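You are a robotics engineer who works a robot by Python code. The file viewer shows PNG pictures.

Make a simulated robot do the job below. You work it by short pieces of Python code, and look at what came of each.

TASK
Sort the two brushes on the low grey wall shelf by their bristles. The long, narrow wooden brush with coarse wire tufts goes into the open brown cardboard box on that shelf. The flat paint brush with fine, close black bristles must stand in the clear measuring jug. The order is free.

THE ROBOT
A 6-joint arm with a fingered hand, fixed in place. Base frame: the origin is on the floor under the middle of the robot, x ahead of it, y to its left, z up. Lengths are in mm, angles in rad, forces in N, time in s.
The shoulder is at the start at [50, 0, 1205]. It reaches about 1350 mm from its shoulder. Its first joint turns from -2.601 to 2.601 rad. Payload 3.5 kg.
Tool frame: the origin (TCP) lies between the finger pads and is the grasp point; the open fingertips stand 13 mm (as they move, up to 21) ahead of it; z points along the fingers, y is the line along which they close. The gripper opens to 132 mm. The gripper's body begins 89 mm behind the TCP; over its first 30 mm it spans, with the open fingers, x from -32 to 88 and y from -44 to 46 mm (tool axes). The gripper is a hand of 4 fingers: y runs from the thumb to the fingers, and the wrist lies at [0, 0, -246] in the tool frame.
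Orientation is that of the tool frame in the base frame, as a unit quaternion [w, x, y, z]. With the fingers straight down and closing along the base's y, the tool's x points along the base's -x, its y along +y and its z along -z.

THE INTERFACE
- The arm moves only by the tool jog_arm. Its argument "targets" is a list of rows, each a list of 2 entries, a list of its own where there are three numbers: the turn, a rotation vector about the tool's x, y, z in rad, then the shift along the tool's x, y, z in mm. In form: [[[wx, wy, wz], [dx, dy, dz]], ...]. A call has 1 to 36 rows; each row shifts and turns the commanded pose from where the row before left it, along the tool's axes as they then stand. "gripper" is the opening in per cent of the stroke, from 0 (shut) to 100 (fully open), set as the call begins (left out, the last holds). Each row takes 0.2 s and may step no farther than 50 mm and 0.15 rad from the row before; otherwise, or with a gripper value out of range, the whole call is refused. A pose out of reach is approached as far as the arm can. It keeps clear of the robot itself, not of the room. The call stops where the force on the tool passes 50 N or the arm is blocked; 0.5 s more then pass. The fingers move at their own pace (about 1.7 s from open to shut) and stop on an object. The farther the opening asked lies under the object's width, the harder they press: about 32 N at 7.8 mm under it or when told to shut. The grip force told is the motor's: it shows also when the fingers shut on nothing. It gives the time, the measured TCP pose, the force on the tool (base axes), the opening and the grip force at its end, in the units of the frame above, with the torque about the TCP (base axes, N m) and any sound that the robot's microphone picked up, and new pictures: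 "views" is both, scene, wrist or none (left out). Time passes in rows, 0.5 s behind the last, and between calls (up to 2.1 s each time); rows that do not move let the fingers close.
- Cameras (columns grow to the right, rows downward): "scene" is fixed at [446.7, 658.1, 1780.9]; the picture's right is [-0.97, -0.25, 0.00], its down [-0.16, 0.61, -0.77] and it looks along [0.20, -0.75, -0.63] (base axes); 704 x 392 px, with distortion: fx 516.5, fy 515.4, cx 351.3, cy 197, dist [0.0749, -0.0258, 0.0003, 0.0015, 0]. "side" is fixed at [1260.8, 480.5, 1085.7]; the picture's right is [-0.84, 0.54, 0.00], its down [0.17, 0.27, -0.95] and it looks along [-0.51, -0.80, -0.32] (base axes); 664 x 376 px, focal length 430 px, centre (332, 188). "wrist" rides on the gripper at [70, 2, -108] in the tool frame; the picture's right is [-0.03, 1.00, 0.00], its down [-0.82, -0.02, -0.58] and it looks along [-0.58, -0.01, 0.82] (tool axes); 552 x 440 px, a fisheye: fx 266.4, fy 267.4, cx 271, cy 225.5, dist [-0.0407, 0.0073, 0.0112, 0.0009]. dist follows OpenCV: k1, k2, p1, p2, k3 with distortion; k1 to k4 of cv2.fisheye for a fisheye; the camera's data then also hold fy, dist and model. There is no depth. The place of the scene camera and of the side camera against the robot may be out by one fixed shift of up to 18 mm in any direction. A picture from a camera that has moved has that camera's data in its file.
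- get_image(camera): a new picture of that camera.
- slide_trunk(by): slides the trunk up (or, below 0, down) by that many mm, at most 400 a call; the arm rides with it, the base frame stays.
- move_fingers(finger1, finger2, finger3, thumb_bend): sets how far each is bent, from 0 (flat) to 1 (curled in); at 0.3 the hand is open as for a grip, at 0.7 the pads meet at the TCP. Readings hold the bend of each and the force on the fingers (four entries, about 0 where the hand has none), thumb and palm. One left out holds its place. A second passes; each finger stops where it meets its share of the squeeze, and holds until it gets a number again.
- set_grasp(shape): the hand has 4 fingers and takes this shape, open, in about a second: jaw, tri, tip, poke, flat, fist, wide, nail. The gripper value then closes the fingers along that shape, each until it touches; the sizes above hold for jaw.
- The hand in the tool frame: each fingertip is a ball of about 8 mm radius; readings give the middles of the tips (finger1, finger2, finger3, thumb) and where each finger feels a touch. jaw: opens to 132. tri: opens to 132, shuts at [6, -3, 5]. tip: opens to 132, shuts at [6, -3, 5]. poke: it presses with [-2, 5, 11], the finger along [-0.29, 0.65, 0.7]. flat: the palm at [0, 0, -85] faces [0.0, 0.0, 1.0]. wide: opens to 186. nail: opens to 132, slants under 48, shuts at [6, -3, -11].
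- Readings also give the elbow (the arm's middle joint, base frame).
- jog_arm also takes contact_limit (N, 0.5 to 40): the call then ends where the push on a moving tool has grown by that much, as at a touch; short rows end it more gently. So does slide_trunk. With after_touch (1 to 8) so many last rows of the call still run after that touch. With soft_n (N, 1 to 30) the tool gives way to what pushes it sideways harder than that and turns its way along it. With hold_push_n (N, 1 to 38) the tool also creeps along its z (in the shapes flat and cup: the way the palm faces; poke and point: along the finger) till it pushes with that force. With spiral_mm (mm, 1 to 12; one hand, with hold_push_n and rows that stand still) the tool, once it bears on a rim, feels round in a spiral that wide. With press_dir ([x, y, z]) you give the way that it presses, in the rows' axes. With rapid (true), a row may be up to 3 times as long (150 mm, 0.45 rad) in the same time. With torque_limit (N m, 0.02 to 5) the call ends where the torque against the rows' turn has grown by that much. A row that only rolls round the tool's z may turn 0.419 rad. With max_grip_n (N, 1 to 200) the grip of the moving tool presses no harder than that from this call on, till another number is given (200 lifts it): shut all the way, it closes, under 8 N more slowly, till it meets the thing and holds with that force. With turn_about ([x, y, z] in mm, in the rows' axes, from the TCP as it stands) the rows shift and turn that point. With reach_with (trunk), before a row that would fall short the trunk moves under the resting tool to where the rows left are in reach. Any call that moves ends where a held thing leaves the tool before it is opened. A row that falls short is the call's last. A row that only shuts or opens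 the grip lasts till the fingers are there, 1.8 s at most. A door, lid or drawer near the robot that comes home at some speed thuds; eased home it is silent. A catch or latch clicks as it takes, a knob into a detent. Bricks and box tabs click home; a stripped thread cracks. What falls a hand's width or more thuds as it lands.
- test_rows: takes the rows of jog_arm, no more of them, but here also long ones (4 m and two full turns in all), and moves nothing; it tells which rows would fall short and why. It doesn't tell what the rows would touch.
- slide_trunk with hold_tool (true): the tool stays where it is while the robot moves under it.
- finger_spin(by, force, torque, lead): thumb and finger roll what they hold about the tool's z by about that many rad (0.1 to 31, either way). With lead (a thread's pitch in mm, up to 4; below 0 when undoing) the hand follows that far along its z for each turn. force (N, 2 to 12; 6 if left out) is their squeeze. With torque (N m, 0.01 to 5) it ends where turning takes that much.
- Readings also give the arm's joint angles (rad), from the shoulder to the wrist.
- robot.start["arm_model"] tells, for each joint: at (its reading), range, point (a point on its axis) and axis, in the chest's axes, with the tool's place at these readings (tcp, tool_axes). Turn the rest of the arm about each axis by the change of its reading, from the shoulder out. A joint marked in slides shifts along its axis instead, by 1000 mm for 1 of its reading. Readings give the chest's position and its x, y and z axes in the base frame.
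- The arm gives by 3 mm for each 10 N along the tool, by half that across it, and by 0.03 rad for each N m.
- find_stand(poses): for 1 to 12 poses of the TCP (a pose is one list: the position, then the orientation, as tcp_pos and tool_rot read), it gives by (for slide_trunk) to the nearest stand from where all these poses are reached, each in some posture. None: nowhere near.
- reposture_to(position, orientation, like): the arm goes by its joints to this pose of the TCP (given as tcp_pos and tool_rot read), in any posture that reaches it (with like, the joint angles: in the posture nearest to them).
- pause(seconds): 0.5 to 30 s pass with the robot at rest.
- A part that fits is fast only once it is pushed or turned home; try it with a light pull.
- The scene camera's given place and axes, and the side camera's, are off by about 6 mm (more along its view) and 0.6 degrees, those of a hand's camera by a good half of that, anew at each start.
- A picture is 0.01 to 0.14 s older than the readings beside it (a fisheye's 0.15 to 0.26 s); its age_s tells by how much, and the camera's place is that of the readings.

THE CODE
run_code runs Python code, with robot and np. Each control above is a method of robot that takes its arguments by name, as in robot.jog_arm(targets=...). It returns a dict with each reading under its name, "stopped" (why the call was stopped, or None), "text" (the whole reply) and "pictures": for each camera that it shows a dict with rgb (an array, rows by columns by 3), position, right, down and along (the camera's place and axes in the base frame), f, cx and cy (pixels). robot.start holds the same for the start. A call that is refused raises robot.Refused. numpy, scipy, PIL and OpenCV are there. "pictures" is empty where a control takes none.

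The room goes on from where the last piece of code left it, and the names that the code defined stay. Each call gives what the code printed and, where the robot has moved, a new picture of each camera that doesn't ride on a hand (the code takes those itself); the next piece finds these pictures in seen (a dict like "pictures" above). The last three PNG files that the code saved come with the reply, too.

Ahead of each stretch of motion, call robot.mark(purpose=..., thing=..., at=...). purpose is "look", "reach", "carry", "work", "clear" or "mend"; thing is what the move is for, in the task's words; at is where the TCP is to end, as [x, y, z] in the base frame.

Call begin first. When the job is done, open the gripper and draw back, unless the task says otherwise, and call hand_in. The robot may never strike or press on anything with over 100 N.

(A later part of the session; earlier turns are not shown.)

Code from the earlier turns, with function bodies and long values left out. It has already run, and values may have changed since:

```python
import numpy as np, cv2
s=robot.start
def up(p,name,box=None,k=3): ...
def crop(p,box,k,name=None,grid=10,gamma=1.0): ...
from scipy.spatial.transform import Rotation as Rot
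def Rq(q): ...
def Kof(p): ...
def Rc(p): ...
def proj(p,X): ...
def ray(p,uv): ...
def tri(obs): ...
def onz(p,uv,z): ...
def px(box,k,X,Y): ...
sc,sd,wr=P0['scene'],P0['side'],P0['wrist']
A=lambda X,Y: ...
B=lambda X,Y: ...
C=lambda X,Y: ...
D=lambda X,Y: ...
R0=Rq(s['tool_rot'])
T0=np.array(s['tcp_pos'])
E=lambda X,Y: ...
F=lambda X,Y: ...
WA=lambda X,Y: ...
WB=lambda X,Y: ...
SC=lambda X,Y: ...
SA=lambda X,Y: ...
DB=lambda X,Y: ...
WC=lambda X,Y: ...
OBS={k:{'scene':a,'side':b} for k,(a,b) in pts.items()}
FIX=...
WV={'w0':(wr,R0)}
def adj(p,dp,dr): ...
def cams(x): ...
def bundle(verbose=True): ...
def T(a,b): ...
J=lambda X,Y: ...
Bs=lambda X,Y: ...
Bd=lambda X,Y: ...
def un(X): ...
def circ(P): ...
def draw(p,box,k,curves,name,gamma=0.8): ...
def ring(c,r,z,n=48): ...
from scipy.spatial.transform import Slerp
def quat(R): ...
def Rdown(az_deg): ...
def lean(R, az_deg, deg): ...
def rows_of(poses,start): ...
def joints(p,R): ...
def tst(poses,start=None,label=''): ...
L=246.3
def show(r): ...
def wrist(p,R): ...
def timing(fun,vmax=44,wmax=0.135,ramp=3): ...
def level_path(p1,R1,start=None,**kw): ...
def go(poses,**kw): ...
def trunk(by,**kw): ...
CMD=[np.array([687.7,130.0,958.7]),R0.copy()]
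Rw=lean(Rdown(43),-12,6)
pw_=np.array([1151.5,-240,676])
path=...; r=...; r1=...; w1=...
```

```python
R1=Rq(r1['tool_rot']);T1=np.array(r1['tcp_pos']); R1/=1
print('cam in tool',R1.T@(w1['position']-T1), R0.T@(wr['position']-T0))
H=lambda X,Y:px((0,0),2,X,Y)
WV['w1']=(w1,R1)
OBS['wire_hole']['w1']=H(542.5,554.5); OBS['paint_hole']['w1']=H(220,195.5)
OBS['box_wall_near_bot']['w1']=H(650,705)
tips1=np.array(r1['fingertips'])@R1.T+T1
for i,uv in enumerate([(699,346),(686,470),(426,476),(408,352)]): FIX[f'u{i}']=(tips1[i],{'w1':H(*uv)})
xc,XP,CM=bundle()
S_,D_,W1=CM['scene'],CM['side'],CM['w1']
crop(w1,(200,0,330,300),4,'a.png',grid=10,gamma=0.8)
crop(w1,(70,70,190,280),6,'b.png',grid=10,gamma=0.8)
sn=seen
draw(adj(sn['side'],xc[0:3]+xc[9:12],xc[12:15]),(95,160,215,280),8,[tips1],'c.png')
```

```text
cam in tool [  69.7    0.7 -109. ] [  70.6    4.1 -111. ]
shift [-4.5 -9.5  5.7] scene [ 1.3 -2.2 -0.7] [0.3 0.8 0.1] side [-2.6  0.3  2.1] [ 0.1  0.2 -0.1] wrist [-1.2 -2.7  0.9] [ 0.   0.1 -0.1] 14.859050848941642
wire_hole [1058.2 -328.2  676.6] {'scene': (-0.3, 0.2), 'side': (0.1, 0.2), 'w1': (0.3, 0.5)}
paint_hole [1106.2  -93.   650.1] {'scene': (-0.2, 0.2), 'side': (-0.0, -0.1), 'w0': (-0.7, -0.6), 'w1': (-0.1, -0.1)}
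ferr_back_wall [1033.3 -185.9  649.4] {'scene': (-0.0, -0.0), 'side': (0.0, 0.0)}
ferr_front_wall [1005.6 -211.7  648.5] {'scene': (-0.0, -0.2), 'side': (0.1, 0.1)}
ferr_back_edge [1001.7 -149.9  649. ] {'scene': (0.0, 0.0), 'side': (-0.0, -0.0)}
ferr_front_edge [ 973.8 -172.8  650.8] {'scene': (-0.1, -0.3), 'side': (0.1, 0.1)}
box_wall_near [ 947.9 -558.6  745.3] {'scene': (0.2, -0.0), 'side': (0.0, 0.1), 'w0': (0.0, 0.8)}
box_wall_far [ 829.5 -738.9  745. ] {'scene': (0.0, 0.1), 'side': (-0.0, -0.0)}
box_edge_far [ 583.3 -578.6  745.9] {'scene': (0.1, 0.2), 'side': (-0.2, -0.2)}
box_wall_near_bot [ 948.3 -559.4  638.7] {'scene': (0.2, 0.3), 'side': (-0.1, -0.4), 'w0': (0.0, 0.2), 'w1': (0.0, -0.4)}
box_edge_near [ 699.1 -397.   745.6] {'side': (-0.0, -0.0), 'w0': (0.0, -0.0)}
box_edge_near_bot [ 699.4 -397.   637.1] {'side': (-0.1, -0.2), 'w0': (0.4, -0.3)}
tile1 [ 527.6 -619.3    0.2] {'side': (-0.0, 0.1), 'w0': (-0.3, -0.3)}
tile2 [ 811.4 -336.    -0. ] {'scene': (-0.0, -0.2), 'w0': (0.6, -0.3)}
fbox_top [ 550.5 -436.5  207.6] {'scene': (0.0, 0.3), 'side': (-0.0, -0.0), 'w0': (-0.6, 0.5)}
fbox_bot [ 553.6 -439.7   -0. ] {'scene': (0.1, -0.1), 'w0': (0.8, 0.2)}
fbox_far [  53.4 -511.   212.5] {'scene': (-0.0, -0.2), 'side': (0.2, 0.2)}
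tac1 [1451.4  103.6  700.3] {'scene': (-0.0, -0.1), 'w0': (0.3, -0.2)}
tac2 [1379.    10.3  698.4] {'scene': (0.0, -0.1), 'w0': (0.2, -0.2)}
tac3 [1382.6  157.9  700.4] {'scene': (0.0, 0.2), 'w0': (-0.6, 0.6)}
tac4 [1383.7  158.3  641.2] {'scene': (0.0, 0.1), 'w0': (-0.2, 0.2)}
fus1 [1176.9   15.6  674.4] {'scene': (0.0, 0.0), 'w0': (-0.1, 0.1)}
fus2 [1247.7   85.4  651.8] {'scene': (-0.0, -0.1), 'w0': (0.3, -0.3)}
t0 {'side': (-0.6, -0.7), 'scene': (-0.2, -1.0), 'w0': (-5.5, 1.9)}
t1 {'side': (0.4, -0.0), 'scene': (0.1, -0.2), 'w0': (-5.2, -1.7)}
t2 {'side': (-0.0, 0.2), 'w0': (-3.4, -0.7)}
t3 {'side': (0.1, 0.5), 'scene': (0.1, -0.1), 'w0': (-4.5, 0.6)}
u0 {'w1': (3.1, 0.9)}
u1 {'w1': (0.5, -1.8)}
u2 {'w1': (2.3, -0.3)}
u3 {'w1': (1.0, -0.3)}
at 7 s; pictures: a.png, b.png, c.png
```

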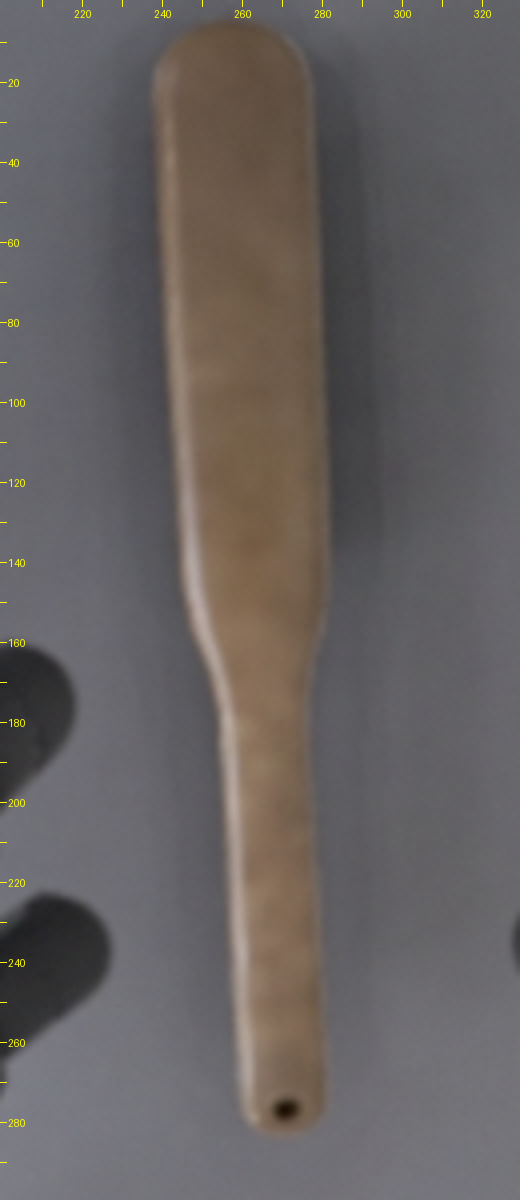

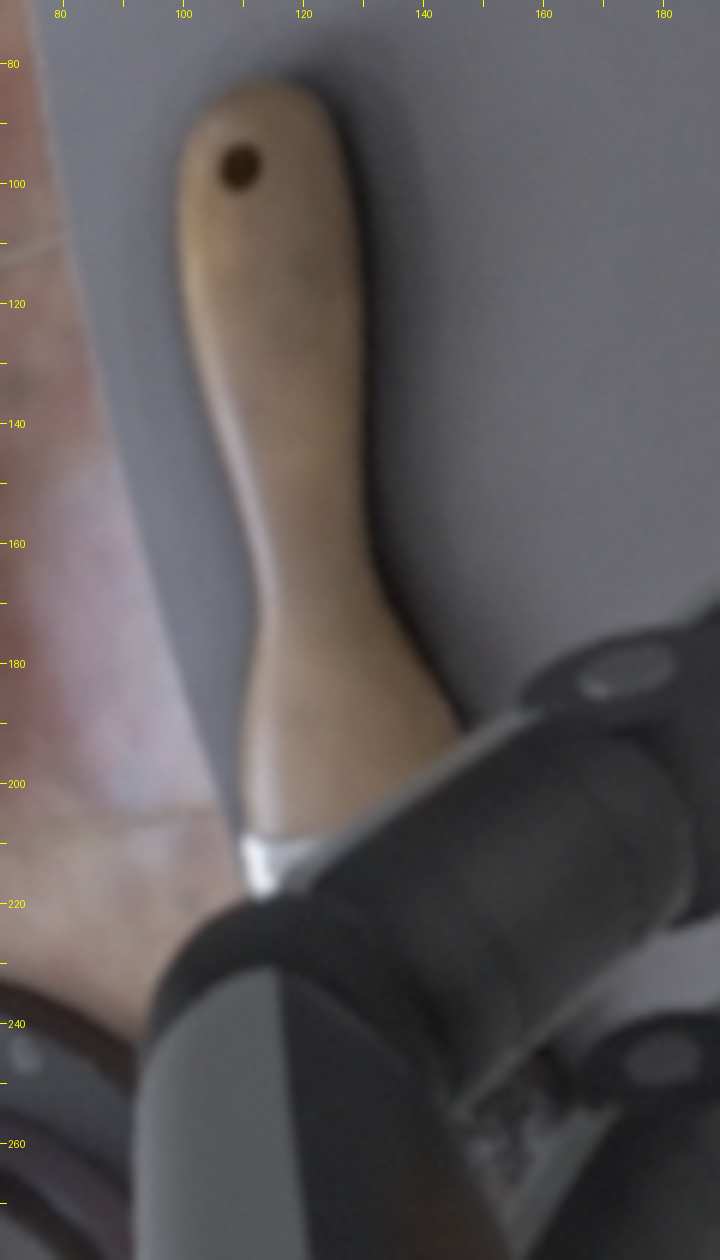

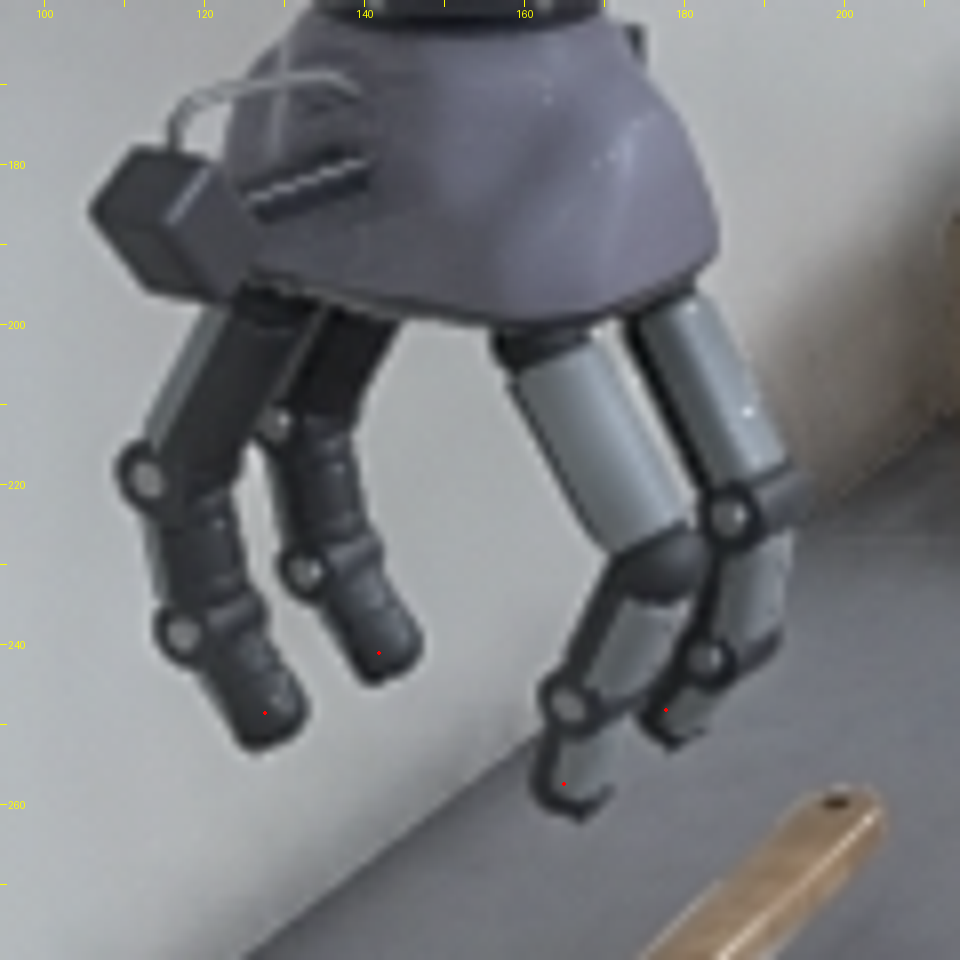

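```python
np.set_printoptions(precision=4,suppress=True)
print(Rc(w1)@R1);print(Rc(wr)@R0)
np.set_printoptions(precision=1,suppress=True)
MR=Rc(w1)@R1; MP=np.array([70,1.3,-108.6])
def wcam(p,Tp,R):
    q=dict(p); q['position']=Tp+R@MP; q['right'],q['down'],q['along']=MR@R.T; return q
T0c=np.array([687.6,129.5,958.3])
WV['w0']=(wcam(wr,T0c,R0),R0); WV['w1']=(wcam(w1,T1,R1),R1)
tips=np.array(s['fingertips'])@R0.T+T0c
for i in range(4): FIX[f't{i}']=(tips[i],FIX[f't{i}'][1])
G=lambda X,Y:px((95,160),8,X,Y)
FIX['u0'][1]['side']=G(266,712); FIX['u1'][1]['side']=G(382,646); FIX['u3'][1]['side']=G(571,780)
xc,XP,CM=bundle()
S_,D_,W1=CM['scene'],CM['side'],CM['w1']
I=lambda X,Y:px((200,0),4,X,Y); K=lambda X,Y:px((70,70),6,X,Y)
tipw=onz(W1,I(230,20),672); print('tip',tipw)
for a,b in [((154,100),(314,100)),((162,300),(322,300)),((170,420),(327,420)),((182,570),(329,570)),((198,640),(318,640)),((218,720),(309,720)),((230,900),(317,900)),((241,1090),(326,1090))]:
    pa,pb=onz(W1,I(*a),671),onz(W1,I(*b),671); m=(pa+pb)/2
    print(m,'w',np.linalg.norm(pa-pb).round(1),'s',np.linalg.norm(m-tipw).round(1))
e=onz(W1,I(286,1134),675);print('end',e,np.linalg.norm(e-tipw), np.degrees(np.arctan2(*(tipw-e)[1::-1])))
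print('paint')
endp=onz(W1,K(255,80),644);print(endp)
for a,b in [((180,160),(345,150)),((180,260),(360,250)),((200,370),(363,360)),((232,480),(364,470)),((258,590),(378,580)),((250,720),(450,700))]:
    pa,pb=onz(W1,K(*a),644),onz(W1,K(*b),644); m=(pa+pb)/2
    print(m,'w',np.linalg.norm(pa-pb).round(1),'s',np.linalg.norm(m-endp).round(1))
```

```text
[[-0.0269  0.9996 -0.0002]
 [-0.8152 -0.0221 -0.5787]
 [-0.5785 -0.0154  0.8155]]
[[-0.0249  0.9997  0.0005]
 [-0.8156 -0.02   -0.5783]
 [-0.5781 -0.0148  0.8158]]
shift [-4.5 -7.9  6.5] scene [ 1.  -2.2 -0.8] [0.3 0.8 0. ] side [-2.2  0.4  2.3] [ 0.1  0.3 -0. ] wrist [-1.4 -2.5 -0. ] [ 0.   0.1 -0.2] 11.098332282785542
wire_hole [1058.4 -329.6  675.6] {'scene': (-0.2, 0.2), 'side': (0.1, 0.1), 'w1': (0.2, 0.4)}
paint_hole [1106.4  -93.2  649.4] {'scene': (-0.2, 0.3), 'side': (-0.0, -0.2), 'w0': (-0.3, -0.3), 'w1': (0.1, -0.1)}
ferr_back_wall [1033.4 -186.4  648.6] {'scene': (0.0, 0.0), 'side': (-0.0, -0.0)}
ferr_front_wall [1005.6 -212.2  647.7] {'scene': (-0.0, -0.1), 'side': (0.1, 0.1)}
ferr_back_edge [1001.7 -150.3  648.3] {'scene': (0.0, 0.1), 'side': (-0.0, -0.0)}
ferr_front_edge [ 973.7 -173.2  650.2] {'scene': (-0.1, -0.3), 'side': (0.1, 0.1)}
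box_wall_near [ 948.1 -560.2  744.5] {'scene': (0.2, -0.0), 'side': (0.1, 0.2), 'w0': (-0.1, 1.0)}
box_wall_far [ 829.4 -741.2  744.2] {'scene': (0.0, 0.0), 'side': (-0.0, -0.0)}
box_edge_far [ 582.7 -580.   745.5] {'scene': (0.1, 0.2), 'side': (-0.1, -0.1)}
box_wall_near_bot [ 948.5 -561.8  637.3] {'scene': (0.2, 0.3), 'side': (-0.2, -0.4), 'w0': (-0.2, 0.3), 'w1': (-0.2, -0.5)}
box_edge_near [ 699.  -397.1  745.5] {'side': (0.0, 0.0), 'w0': (-0.1, 0.1)}
box_edge_near_bot [ 699.2 -397.3  636.7] {'side': (-0.1, -0.2), 'w0': (0.4, -0.3)}
tile1 [ 528.  -618.5    0.1] {'side': (-0.0, 0.1), 'w0': (-0.2, -0.2)}
tile2 [ 810.8 -336.2   -0.1] {'scene': (-0.0, -0.2), 'w0': (0.6, -0.3)}
fbox_top [ 549.7 -437.3  206.1] {'scene': (0.0, 0.4), 'side': (-0.1, -0.1), 'w0': (-0.6, 0.3)}
fbox_bot [ 552.9 -439.9   -0. ] {'scene': (0.1, -0.2), 'w0': (0.8, 0.1)}
fbox_far [  51.8 -511.9  211.3] {'scene': (-0.0, -0.2), 'side': (0.2, 0.2)}
tac1 [1454.2  102.3  697.6] {'scene': (-0.0, -0.1), 'w0': (0.3, -0.3)}
tac2 [1381.6    8.6  695.7] {'scene': (0.0, -0.1), 'w0': (0.3, -0.2)}
tac3 [1385.1  156.8  697.8] {'scene': (0.0, 0.2), 'w0': (-0.5, 0.5)}
tac4 [1386.1  157.2  638.4] {'scene': (0.0, 0.1), 'w0': (-0.2, 0.2)}
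fus1 [1178.7   14.1  671.8] {'scene': (0.0, 0.0), 'w0': (-0.0, 0.0)}
fus2 [1249.7   84.1  649. ] {'scene': (-0.0, -0.1), 'w0': (0.3, -0.3)}
t0 {'side': (-0.5, -0.7), 'scene': (-0.2, -1.1), 'w0': (-0.3, 2.0)}
t1 {'side': (0.4, -0.1), 'scene': (0.1, -0.3), 'w0': (-0.5, -1.3)}
t2 {'side': (0.2, 0.1), 'w0': (-1.1, -0.0)}
t3 {'side': (0.3, 0.5), 'scene': (0.0, -0.1), 'w0': (-2.3, 0.3)}
u0 {'w1': (0.9, 1.0), 'side': (0.4, -0.1)}
u1 {'w1': (-1.5, -1.8), 'side': (0.0, 0.7)}
u2 {'w1': (0.8, -0.5)}
u3 {'w1': (-0.6, -0.2), 'side': (-0.6, 0.3)}
tip [1242.4 -154.1  672. ]
[1230.2 -165.9  671. ] w 29.9 s 16.9
[1199.8 -194.6  671. ] w 30.4 s 58.7
[1182.2 -211.5  671. ] w 30.5 s 83.2
[1159.6 -232.9  671. ] w 29.7 s 114.3
[1148.5 -243.2  671. ] w 24.8 s 129.3
[1135.7 -255.8  671. ] w 19.4 s 147.3
[1103.3 -286.8  671. ] w 20.3 s 192.2
[1060.7 -327.4  671. ] w 22.6 s 251.0
end [1051.6 -335.8  675. ] 263.4465751921298 43.602492751170146
paint
[1117.3  -85.2  644. ]
[1107.8  -93.1  644. ] w 31.2 s 12.3
[1094.9 -103.4  644. ] w 34.4 s 28.8
[1080.7 -115.2  644. ] w 31.6 s 47.3
[1066.4 -127.6  644. ] w 26.0 s 66.2
[1051.8 -140.3  644. ] w 24.1 s 85.6
[1034.9 -156.   644. ] w 41.2 s 108.6
at 7 s; pictures: none, as the robot has not moved
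```

```python
Z=[[0,0,0],[0,0,0]]
r=trunk(-98.5)
r=robot.jog_arm(targets=[Z],gripper=0,max_grip_n=22,views='wrist'); show(r); print(r['text'])
w2=r['pictures']['wrist']; r2=r
crop(w2,(0,0,552,440),2,'a.png',grid=20,gamma=0.8)
sd2=robot.get_image(camera='side')['pictures']['side']
crop(sd2,(90,220,250,370),6,'b.png',gamma=0.7)
```

```text
stopped None | time_s 8.7 | tcp_pos [1151.5, -241.5, 671.0] | tool_rot [0.029, 0.929, 0.366, 0.043] | contact_force [-0.6, 0.3, 0.0] | moment [0.01, -0.02, -0.05] | width 54.3 | gripper_force 0.0 | finger forces [0.0, 0.0, 0.0, 0.1, 0.1, 0.1] | fingertips [[17.9, 35.3, 4.8], [-17.6, 35.1, 5.3], [-18.0, -34.8, 4.2], [18.1, -35.1, 5.5]] | joint angles [0.215, 0.0, 0.311, 0.311, -0.002, -1.468, 0.606] | chest position [0.9, 0.2, 916.6] | 
stopped None | time_s 10.4 | tcp_pos [1151.4, -241.7, 671.1] | tool_rot [0.029, 0.929, 0.366, 0.043] | contact_force [-0.5, -0.4, -0.1] | moment [-0.02, 0.05, -0.01] | width 23.3 | gripper_force 18.5 | finger forces [1.4, 2.9, 2.9, 0.0, 1.4, 0.0] | fingertips [[17.6, 21.7, 4.5], [-17.9, 16.6, 5.8], [-17.7, -16.1, 6.3], [17.6, -22.1, 4.8]] | joint angles [0.215, 0.0, 0.311, 0.311, -0.002, -1.468, 0.606] | chest position [0.8, 0.2, 916.6] | 
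['touch: [[18.9, 14.6, 5.0], [-16.5, 10.9, 6.5], [-17.4, -10.2, 6.8], [18.8, -14.7, 5.9]]']
time_s: 10.4
tcp_pos: [1151.4, -241.7, 671.1]
tool_rot: [0.029, 0.929, 0.366, 0.043]
contact_force: [-0.5, -0.4, -0.1]
mean force: [0.18, -0.05, 0.03]
moment: [-0.02, 0.05, -0.01]
width: 23.3
gripper_force: 18.5
shape: jaw
bend: [0.62, 0.64, 0.65, 0.61]
finger forces: [1.4, 2.9, 2.9, 0.0, 1.4, 0.0]
fingertips: [[17.6, 21.7, 4.5], [-17.9, 16.6, 5.8], [-17.7, -16.1, 6.3], [17.6, -22.1, 4.8]]
touch: [[18.9, 14.6, 5.0], [-16.5, 10.9, 6.5], [-17.4, -10.2, 6.8], [18.8, -14.7, 5.9]]
joint angles: [0.215, 0.0, 0.311, 0.311, -0.002, -1.468, 0.606]
elbow: [1028.4, -216.8, 916.1]
joints allow a turn about the tool's z of: [2.269, -3.491]
trunk travel left (down, up): [-581.0, 389.0]
chest position: [0.8, 0.2, 916.6]
chest axes: [[1.0, 0.0, 0.0001], [0.0, 1.0, 0.0], [-0.0001, 0.0, 1.0]]
at 10 s; pictures: scene, side, a.png, b.png
```

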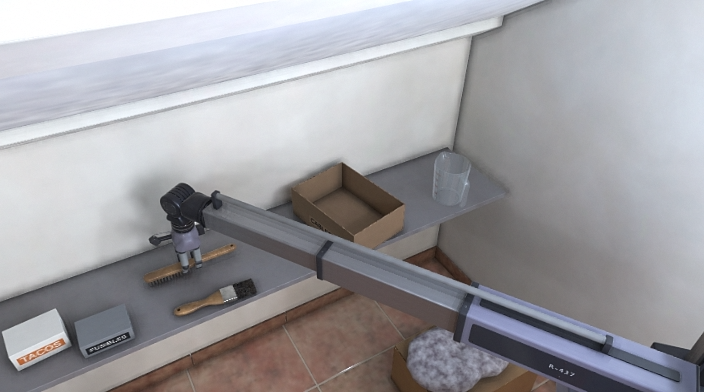

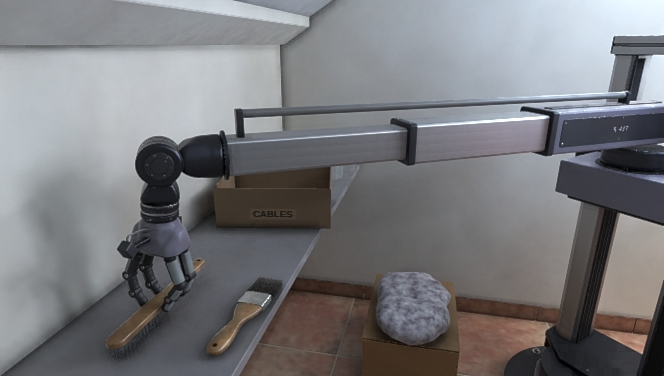

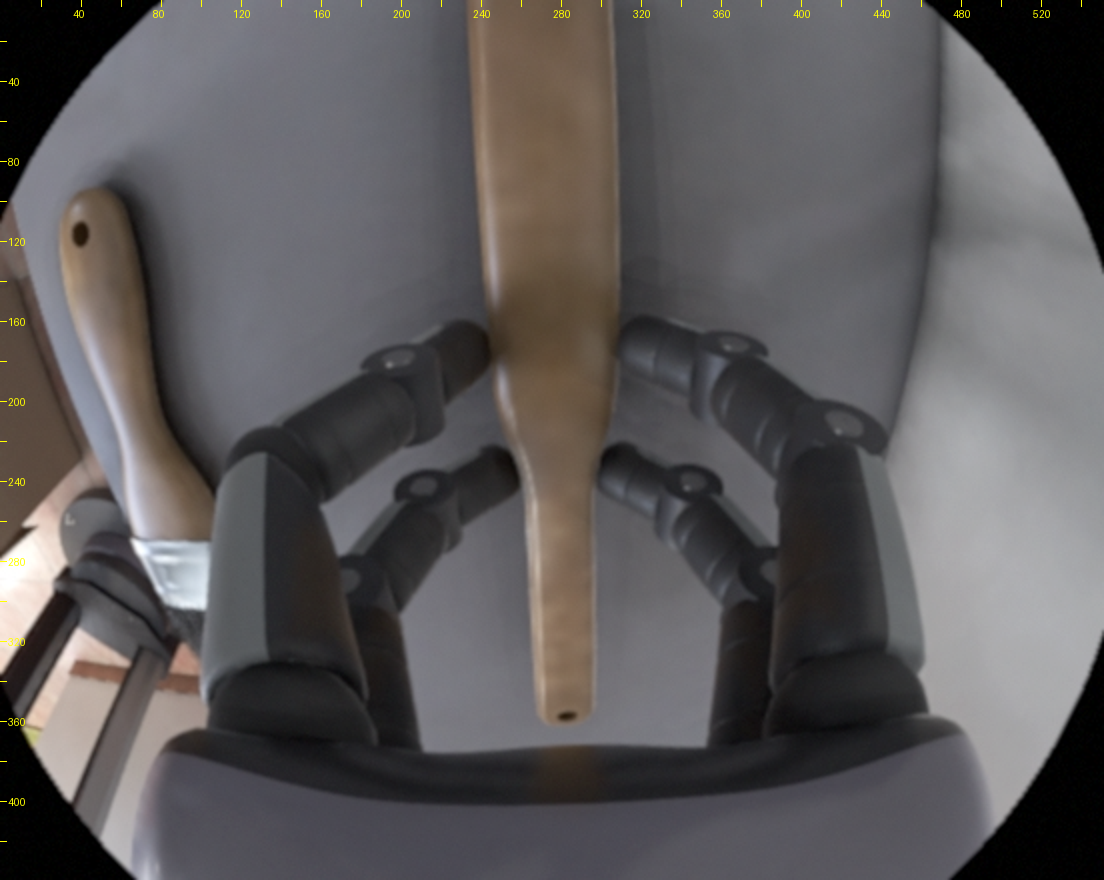

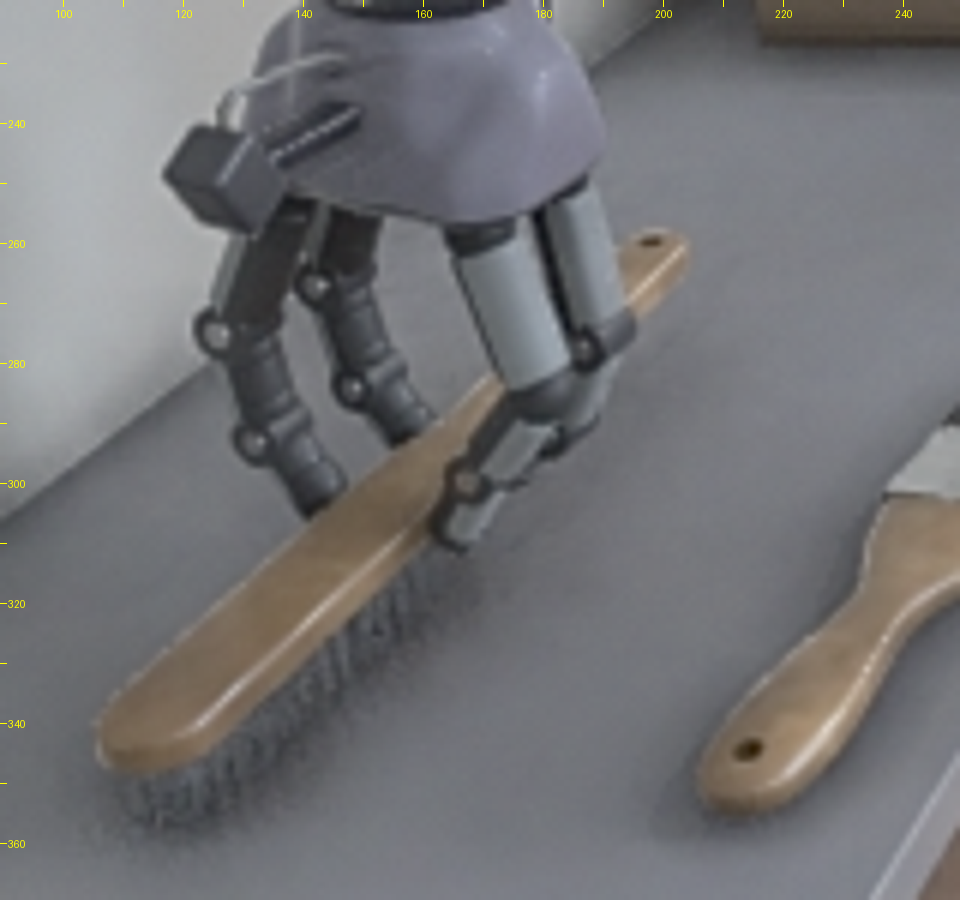

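```python
bc=np.array([764.8,-569.6,0])
Rb=Rot.from_euler('z',-47,degrees=True).as_matrix()@Rw
xb=Rb[:,0].copy();xb[2]=0;xb/=np.linalg.norm(xb)
pb=bc+5.7*xb; pb[2]=675
robot.mark(purpose='carry',thing='wire brush',at=pb.round(1).tolist())
r=trunk(135)
w3=robot.get_image(camera='wrist')['pictures']['wrist']; r3=r
crop(w3,(0,0,552,440),2,'a.png',grid=20,gamma=0.8)
sd3=robot.get_image(camera='side')['pictures']['side']
crop(sd3,(60,140,250,330),5,'b.png',gamma=0.7)
path=level_path(pb,Rb); print(len(path),joints(*path[-1])); tst(path);
```

```text
stopped None | time_s 12.3 | tcp_pos [1151.9, -241.9, 808.0] | tool_rot [0.03, 0.929, 0.366, 0.042] | contact_force [0.5, -0.7, -0.5] | moment [-0.05, 0.02, 0.03] | width 22.4 | gripper_force 22.2 | finger forces [20.2, 19.0, 18.8, 0.0, 20.3, 0.0] | fingertips [[18.3, 21.3, 5.4], [-17.9, 15.3, 5.7], [-18.0, -14.6, 5.2], [19.3, -20.5, 4.4]] | joint angles [0.215, 0.0, 0.311, 0.311, -0.002, -1.468, 0.606] | chest position [-0.3, 0.9, 1052.8] | 
['touch: [[17.3, 14.4, 5.2], [-16.6, 9.9, 4.8], [-17.0, -9.5, 5.4], [19.5, -14.8, 5.1]]']
15 {'az': np.float64(-37.8), 'r': 895, 'h': 1051, 'roll': np.float64(-0.04), 'pitch': np.float64(-1.47), 'r7': np.float64(-2.16)}
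 -> every row is in reach
at 12 s; pictures: scene, side, a.png, b.png
```

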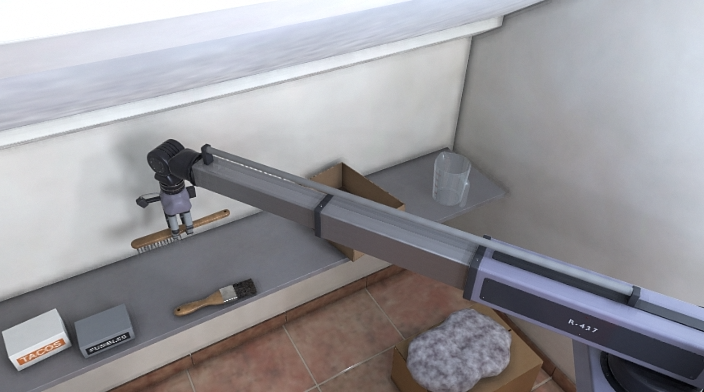

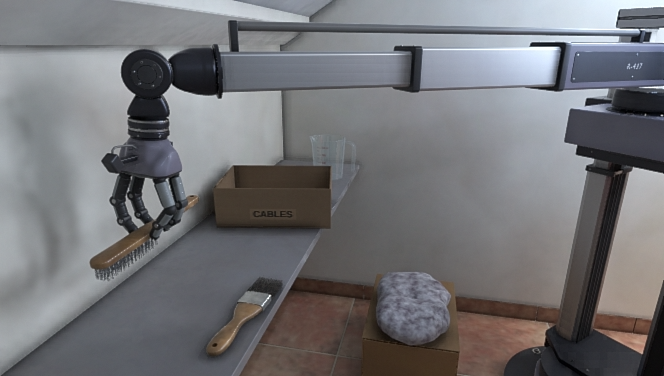

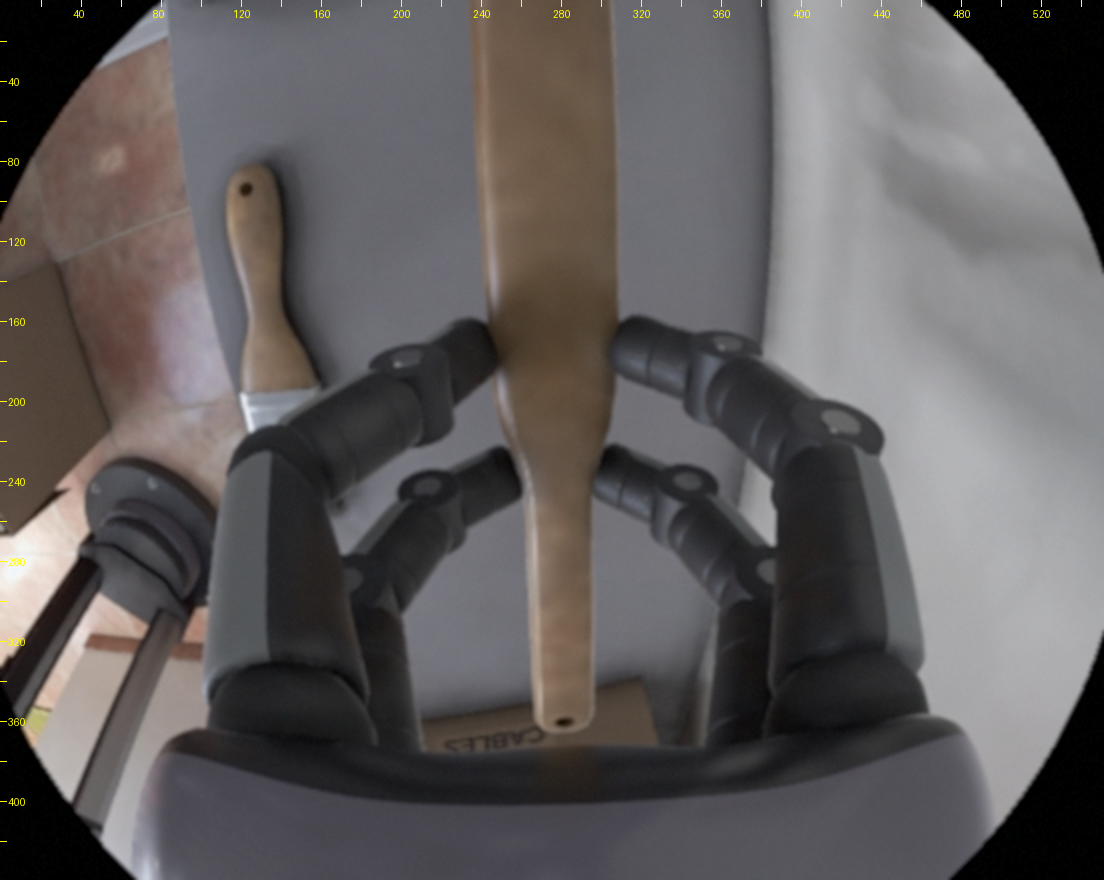

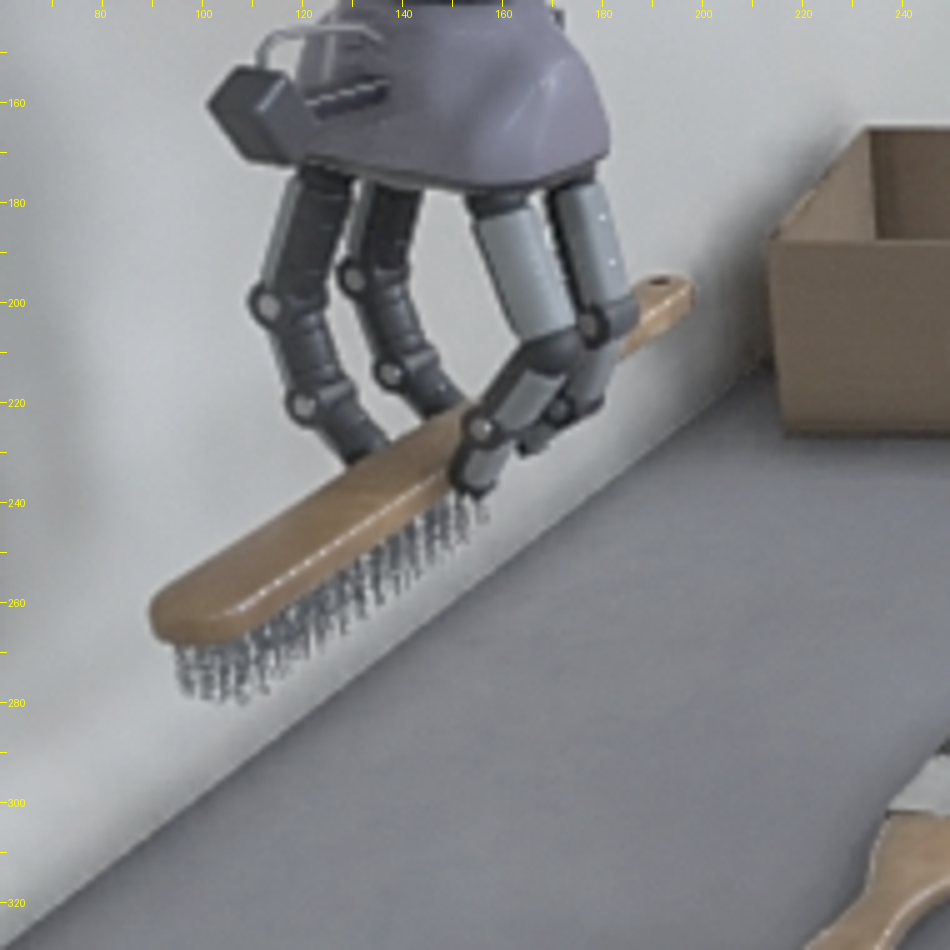

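```python
r=go(path,views='none'); r4=r
w4=robot.get_image(camera='wrist')['pictures']['wrist']
crop(w4,(0,0,552,440),2,'a.png',grid=20,gamma=0.6)
sd4=robot.get_image(camera='side')['pictures']['side']
sc4=robot.get_image(camera='scene')['pictures']['scene']
def fixcam(p,name): 
    q=dict(CM[name]); q['rgb']=p['rgb']; return q
R4=Rq(r['tool_rot']);T4=np.array(r['tcp_pos'])
R2=Rq(r2['tool_rot']);T2=np.array(r2['tcp_pos'])
ends_t=(np.array([tipw,e])-T2)@R2; print(ends_t)
ends=ends_t@R4.T+T4; print(ends)
bl=np.array([np.cos(np.radians(-33.2)),np.sin(np.radians(-33.2)),0]);bs=np.array([-bl[1],bl[0],0])
print('in box axes',[((x-bc)@bl,(x-bc)@bs) for x in ends])
draw(fixcam(sd4,'side'),(190,90,380,240),6,[ends],'b.png')
draw(fixcam(sc4,'scene'),(270,110,430,260),6,[ends],'c.png')
```

```text
stopped None | time_s 15.7 | tcp_pos [770.3, -571.1, 806.0] | tool_rot [0.044, 0.998, -0.033, 0.029] | contact_force [-0.4, 0.0, -0.8] | moment [0.02, 0.03, -0.04] | width 21.9 | gripper_force 21.8 | finger forces [20.2, 19.0, 18.7, 0.1, 20.2, 0.0] | fingertips [[18.8, 19.1, 4.9], [-17.9, 15.3, 5.7], [-18.0, -14.6, 5.2], [19.3, -20.5, 4.4]] | joint angles [0.661, 0.0, 0.208, 0.208, -0.037, -1.473, 0.979] | chest position [-0.1, 0.9, 1052.3] | 
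['touch: [[17.6, 15.0, 5.2], [-17.0, 10.4, 4.1], [-16.1, -10.9, 5.2], [18.8, -14.9, 5.5]]']
[[ 126.1   -2.2    6.3]
 [-136.7    1.4  -11.9]]
[[ 896.4 -577.4  807.2]
 [ 633.4 -562.8  809.6]]
in box axes [(np.float64(114.40279295895317), np.float64(65.48801913410227)), (np.float64(-113.70982490201544), np.float64(-66.27980256827013))]
at 16 s; pictures: scene, side, a.png, b.png, c.png
```

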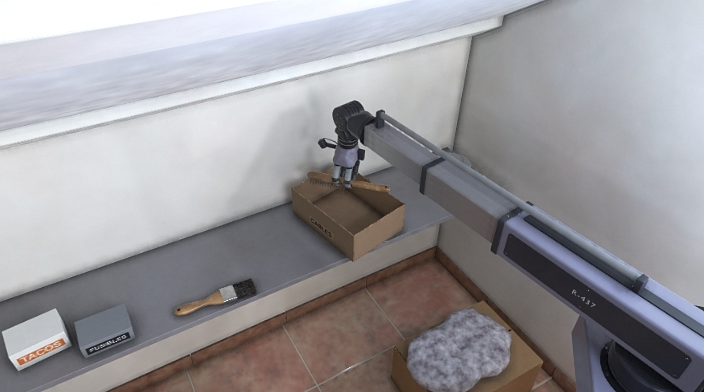

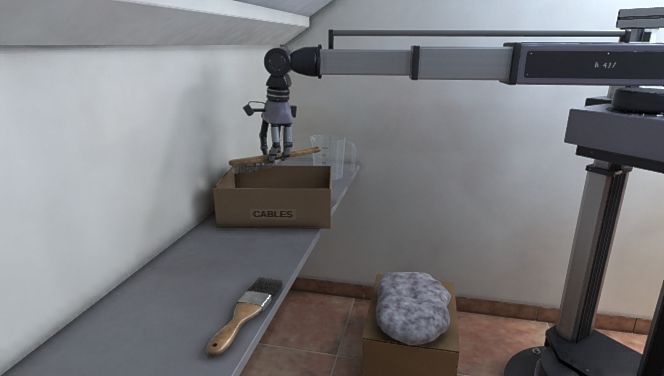

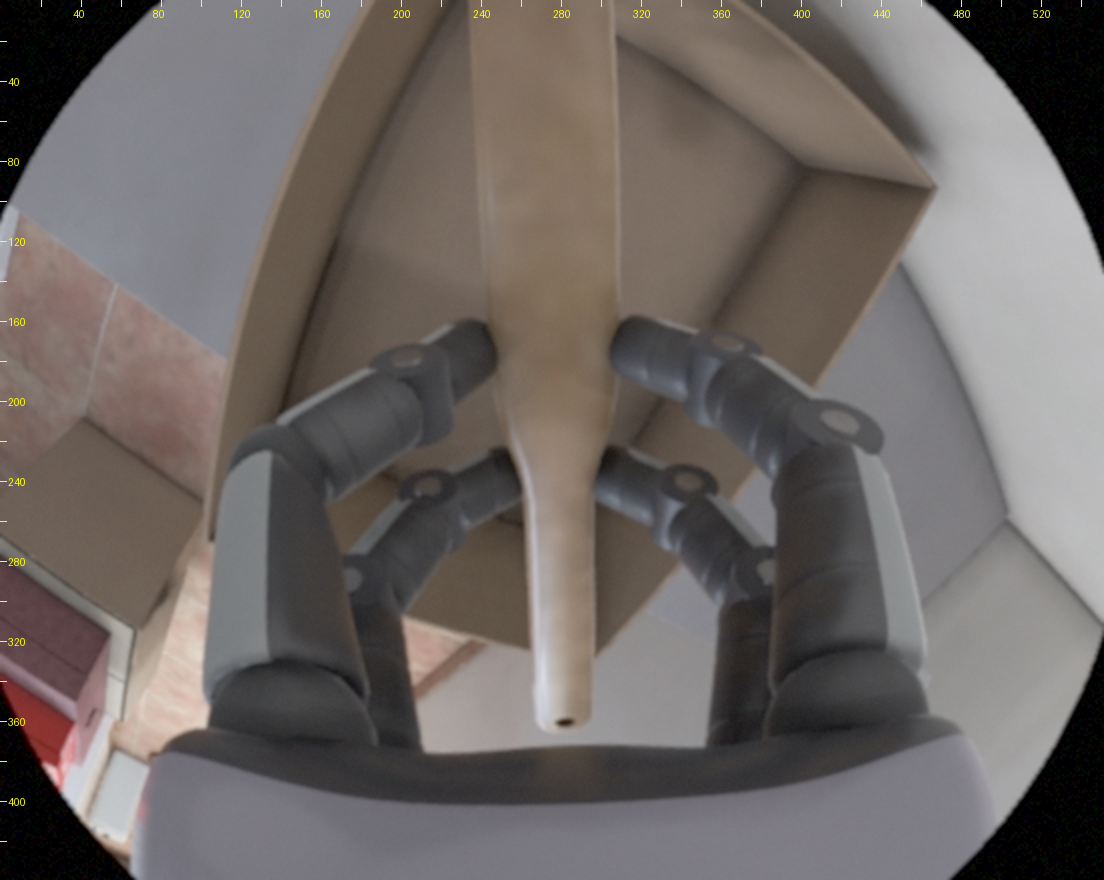

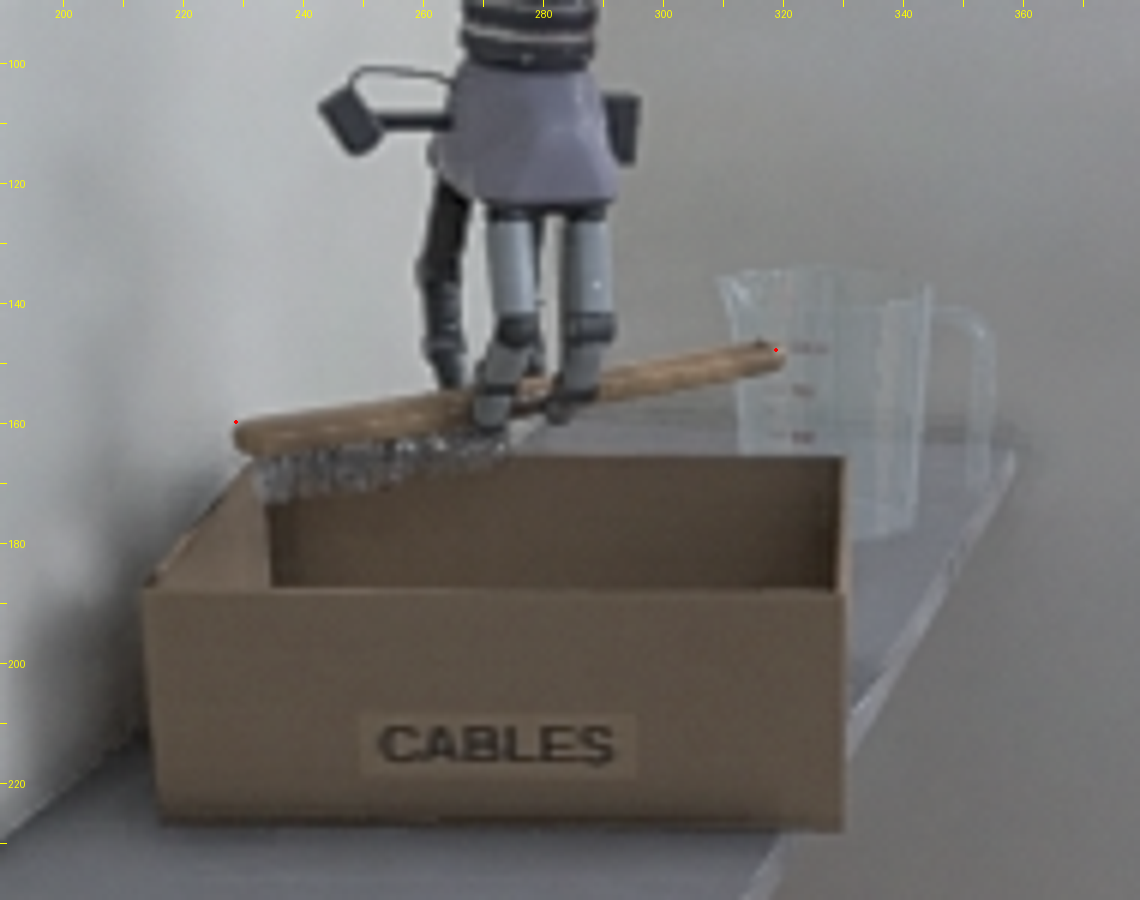

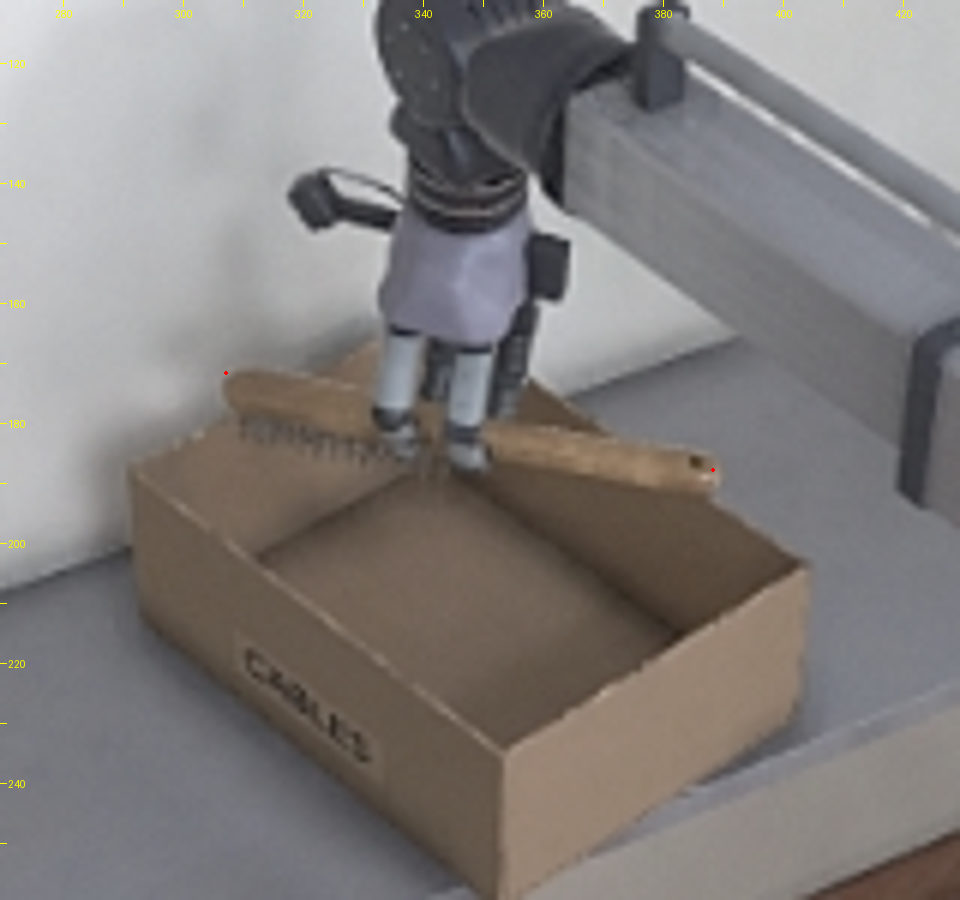

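```python
r=trunk(-118)
r=trunk(-18,contact_limit=3); print(r['text'])
w5=robot.get_image(camera='wrist')['pictures']['wrist']; r5=r
crop(w5,(0,0,552,440),2,'a.png',grid=20,gamma=0.6)
```

```text
stopped None | time_s 17.3 | tcp_pos [770.4, -570.7, 686.8] | tool_rot [0.043, 0.998, -0.034, 0.028] | contact_force [-0.9, 0.4, -1.6] | moment [-0.01, 0.08, -0.03] | width 22.8 | gripper_force 21.9 | finger forces [20.8, 19.2, 18.7, 0.0, 21.0, 0.0] | fingertips [[17.7, 19.6, 4.8], [-17.9, 15.3, 5.7], [-18.0, -14.6, 5.2], [19.3, -20.5, 4.4]] | joint angles [0.66, 0.0, 0.208, 0.208, -0.038, -1.473, 0.979] | chest position [-0.7, -0.2, 933.1] | 
['touch: [[18.2, 14.9, 4.8], [-16.5, 10.8, 3.6], [-16.9, -10.2, 4.6], [19.0, -15.6, 5.4]]']
stopped the force on the tool changed by as much as was asked; the commanded pose is now the measured one | time_s 19.1 | tcp_pos [770.7, -570.7, 675.3] | tool_rot [0.044, 0.998, -0.034, 0.03] | contact_force [-0.2, -0.3, -0.5] | moment [0.0, 0.01, 0.01] | width 22.9 | gripper_force 21.8 | finger forces [22.1, 21.1, 20.0, 0.0, 22.9, 0.1] | fingertips [[17.7, 19.6, 4.8], [-17.9, 15.3, 5.7], [-17.9, -14.1, 3.6], [18.7, -19.0, 3.4]] | joint angles [0.661, 0.0, 0.208, 0.208, -0.037, -1.471, 0.979] | chest position [0.0, -0.2, 918.0] | 
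['touch: [[18.0, 16.3, 4.8], [-16.6, 10.2, 4.8], [-17.0, -10.5, 5.1], [19.6, -15.6, 4.6]]', 'stopped: the force on the tool changed by as much as was asked; the commanded pose is now the measured one']
time_s: 19.1
tcp_pos: [770.7, -570.7, 675.3]
tool_rot: [0.044, 0.998, -0.034, 0.03]
contact_force: [-0.2, -0.3, -0.5]
moment: [0.0, 0.01, 0.01]
width: 22.9
gripper_force: 21.8
shape: jaw
bend: [0.63, 0.66, 0.67, 0.62]
finger forces: [22.1, 21.1, 20.0, 0.0, 22.9, 0.1]
fingertips: [[17.7, 19.6, 4.8], [-17.9, 15.3, 5.7], [-17.9, -14.1, 3.6], [18.7, -19.0, 3.4]]
touch: [[18.0, 16.3, 4.8], [-16.6, 10.2, 4.8], [-17.0, -10.5, 5.1], [19.6, -15.6, 4.6]]
joint angles: [0.661, 0.0, 0.208, 0.208, -0.037, -1.471, 0.979]
elbow: [677.8, -487.2, 918.3]
trunk travel left (down, up): [-584.0, 386.0]
chest position: [0.0, -0.2, 918.0]
chest axes: [[1.0, 0.0, 0.0], [0.0, 1.0, 0.0], [0.0, 0.0, 1.0]]
stopped: the force on the tool changed by as much as was asked; the commanded pose is now the measured one
at 19 s; pictures: scene, side, a.png
```

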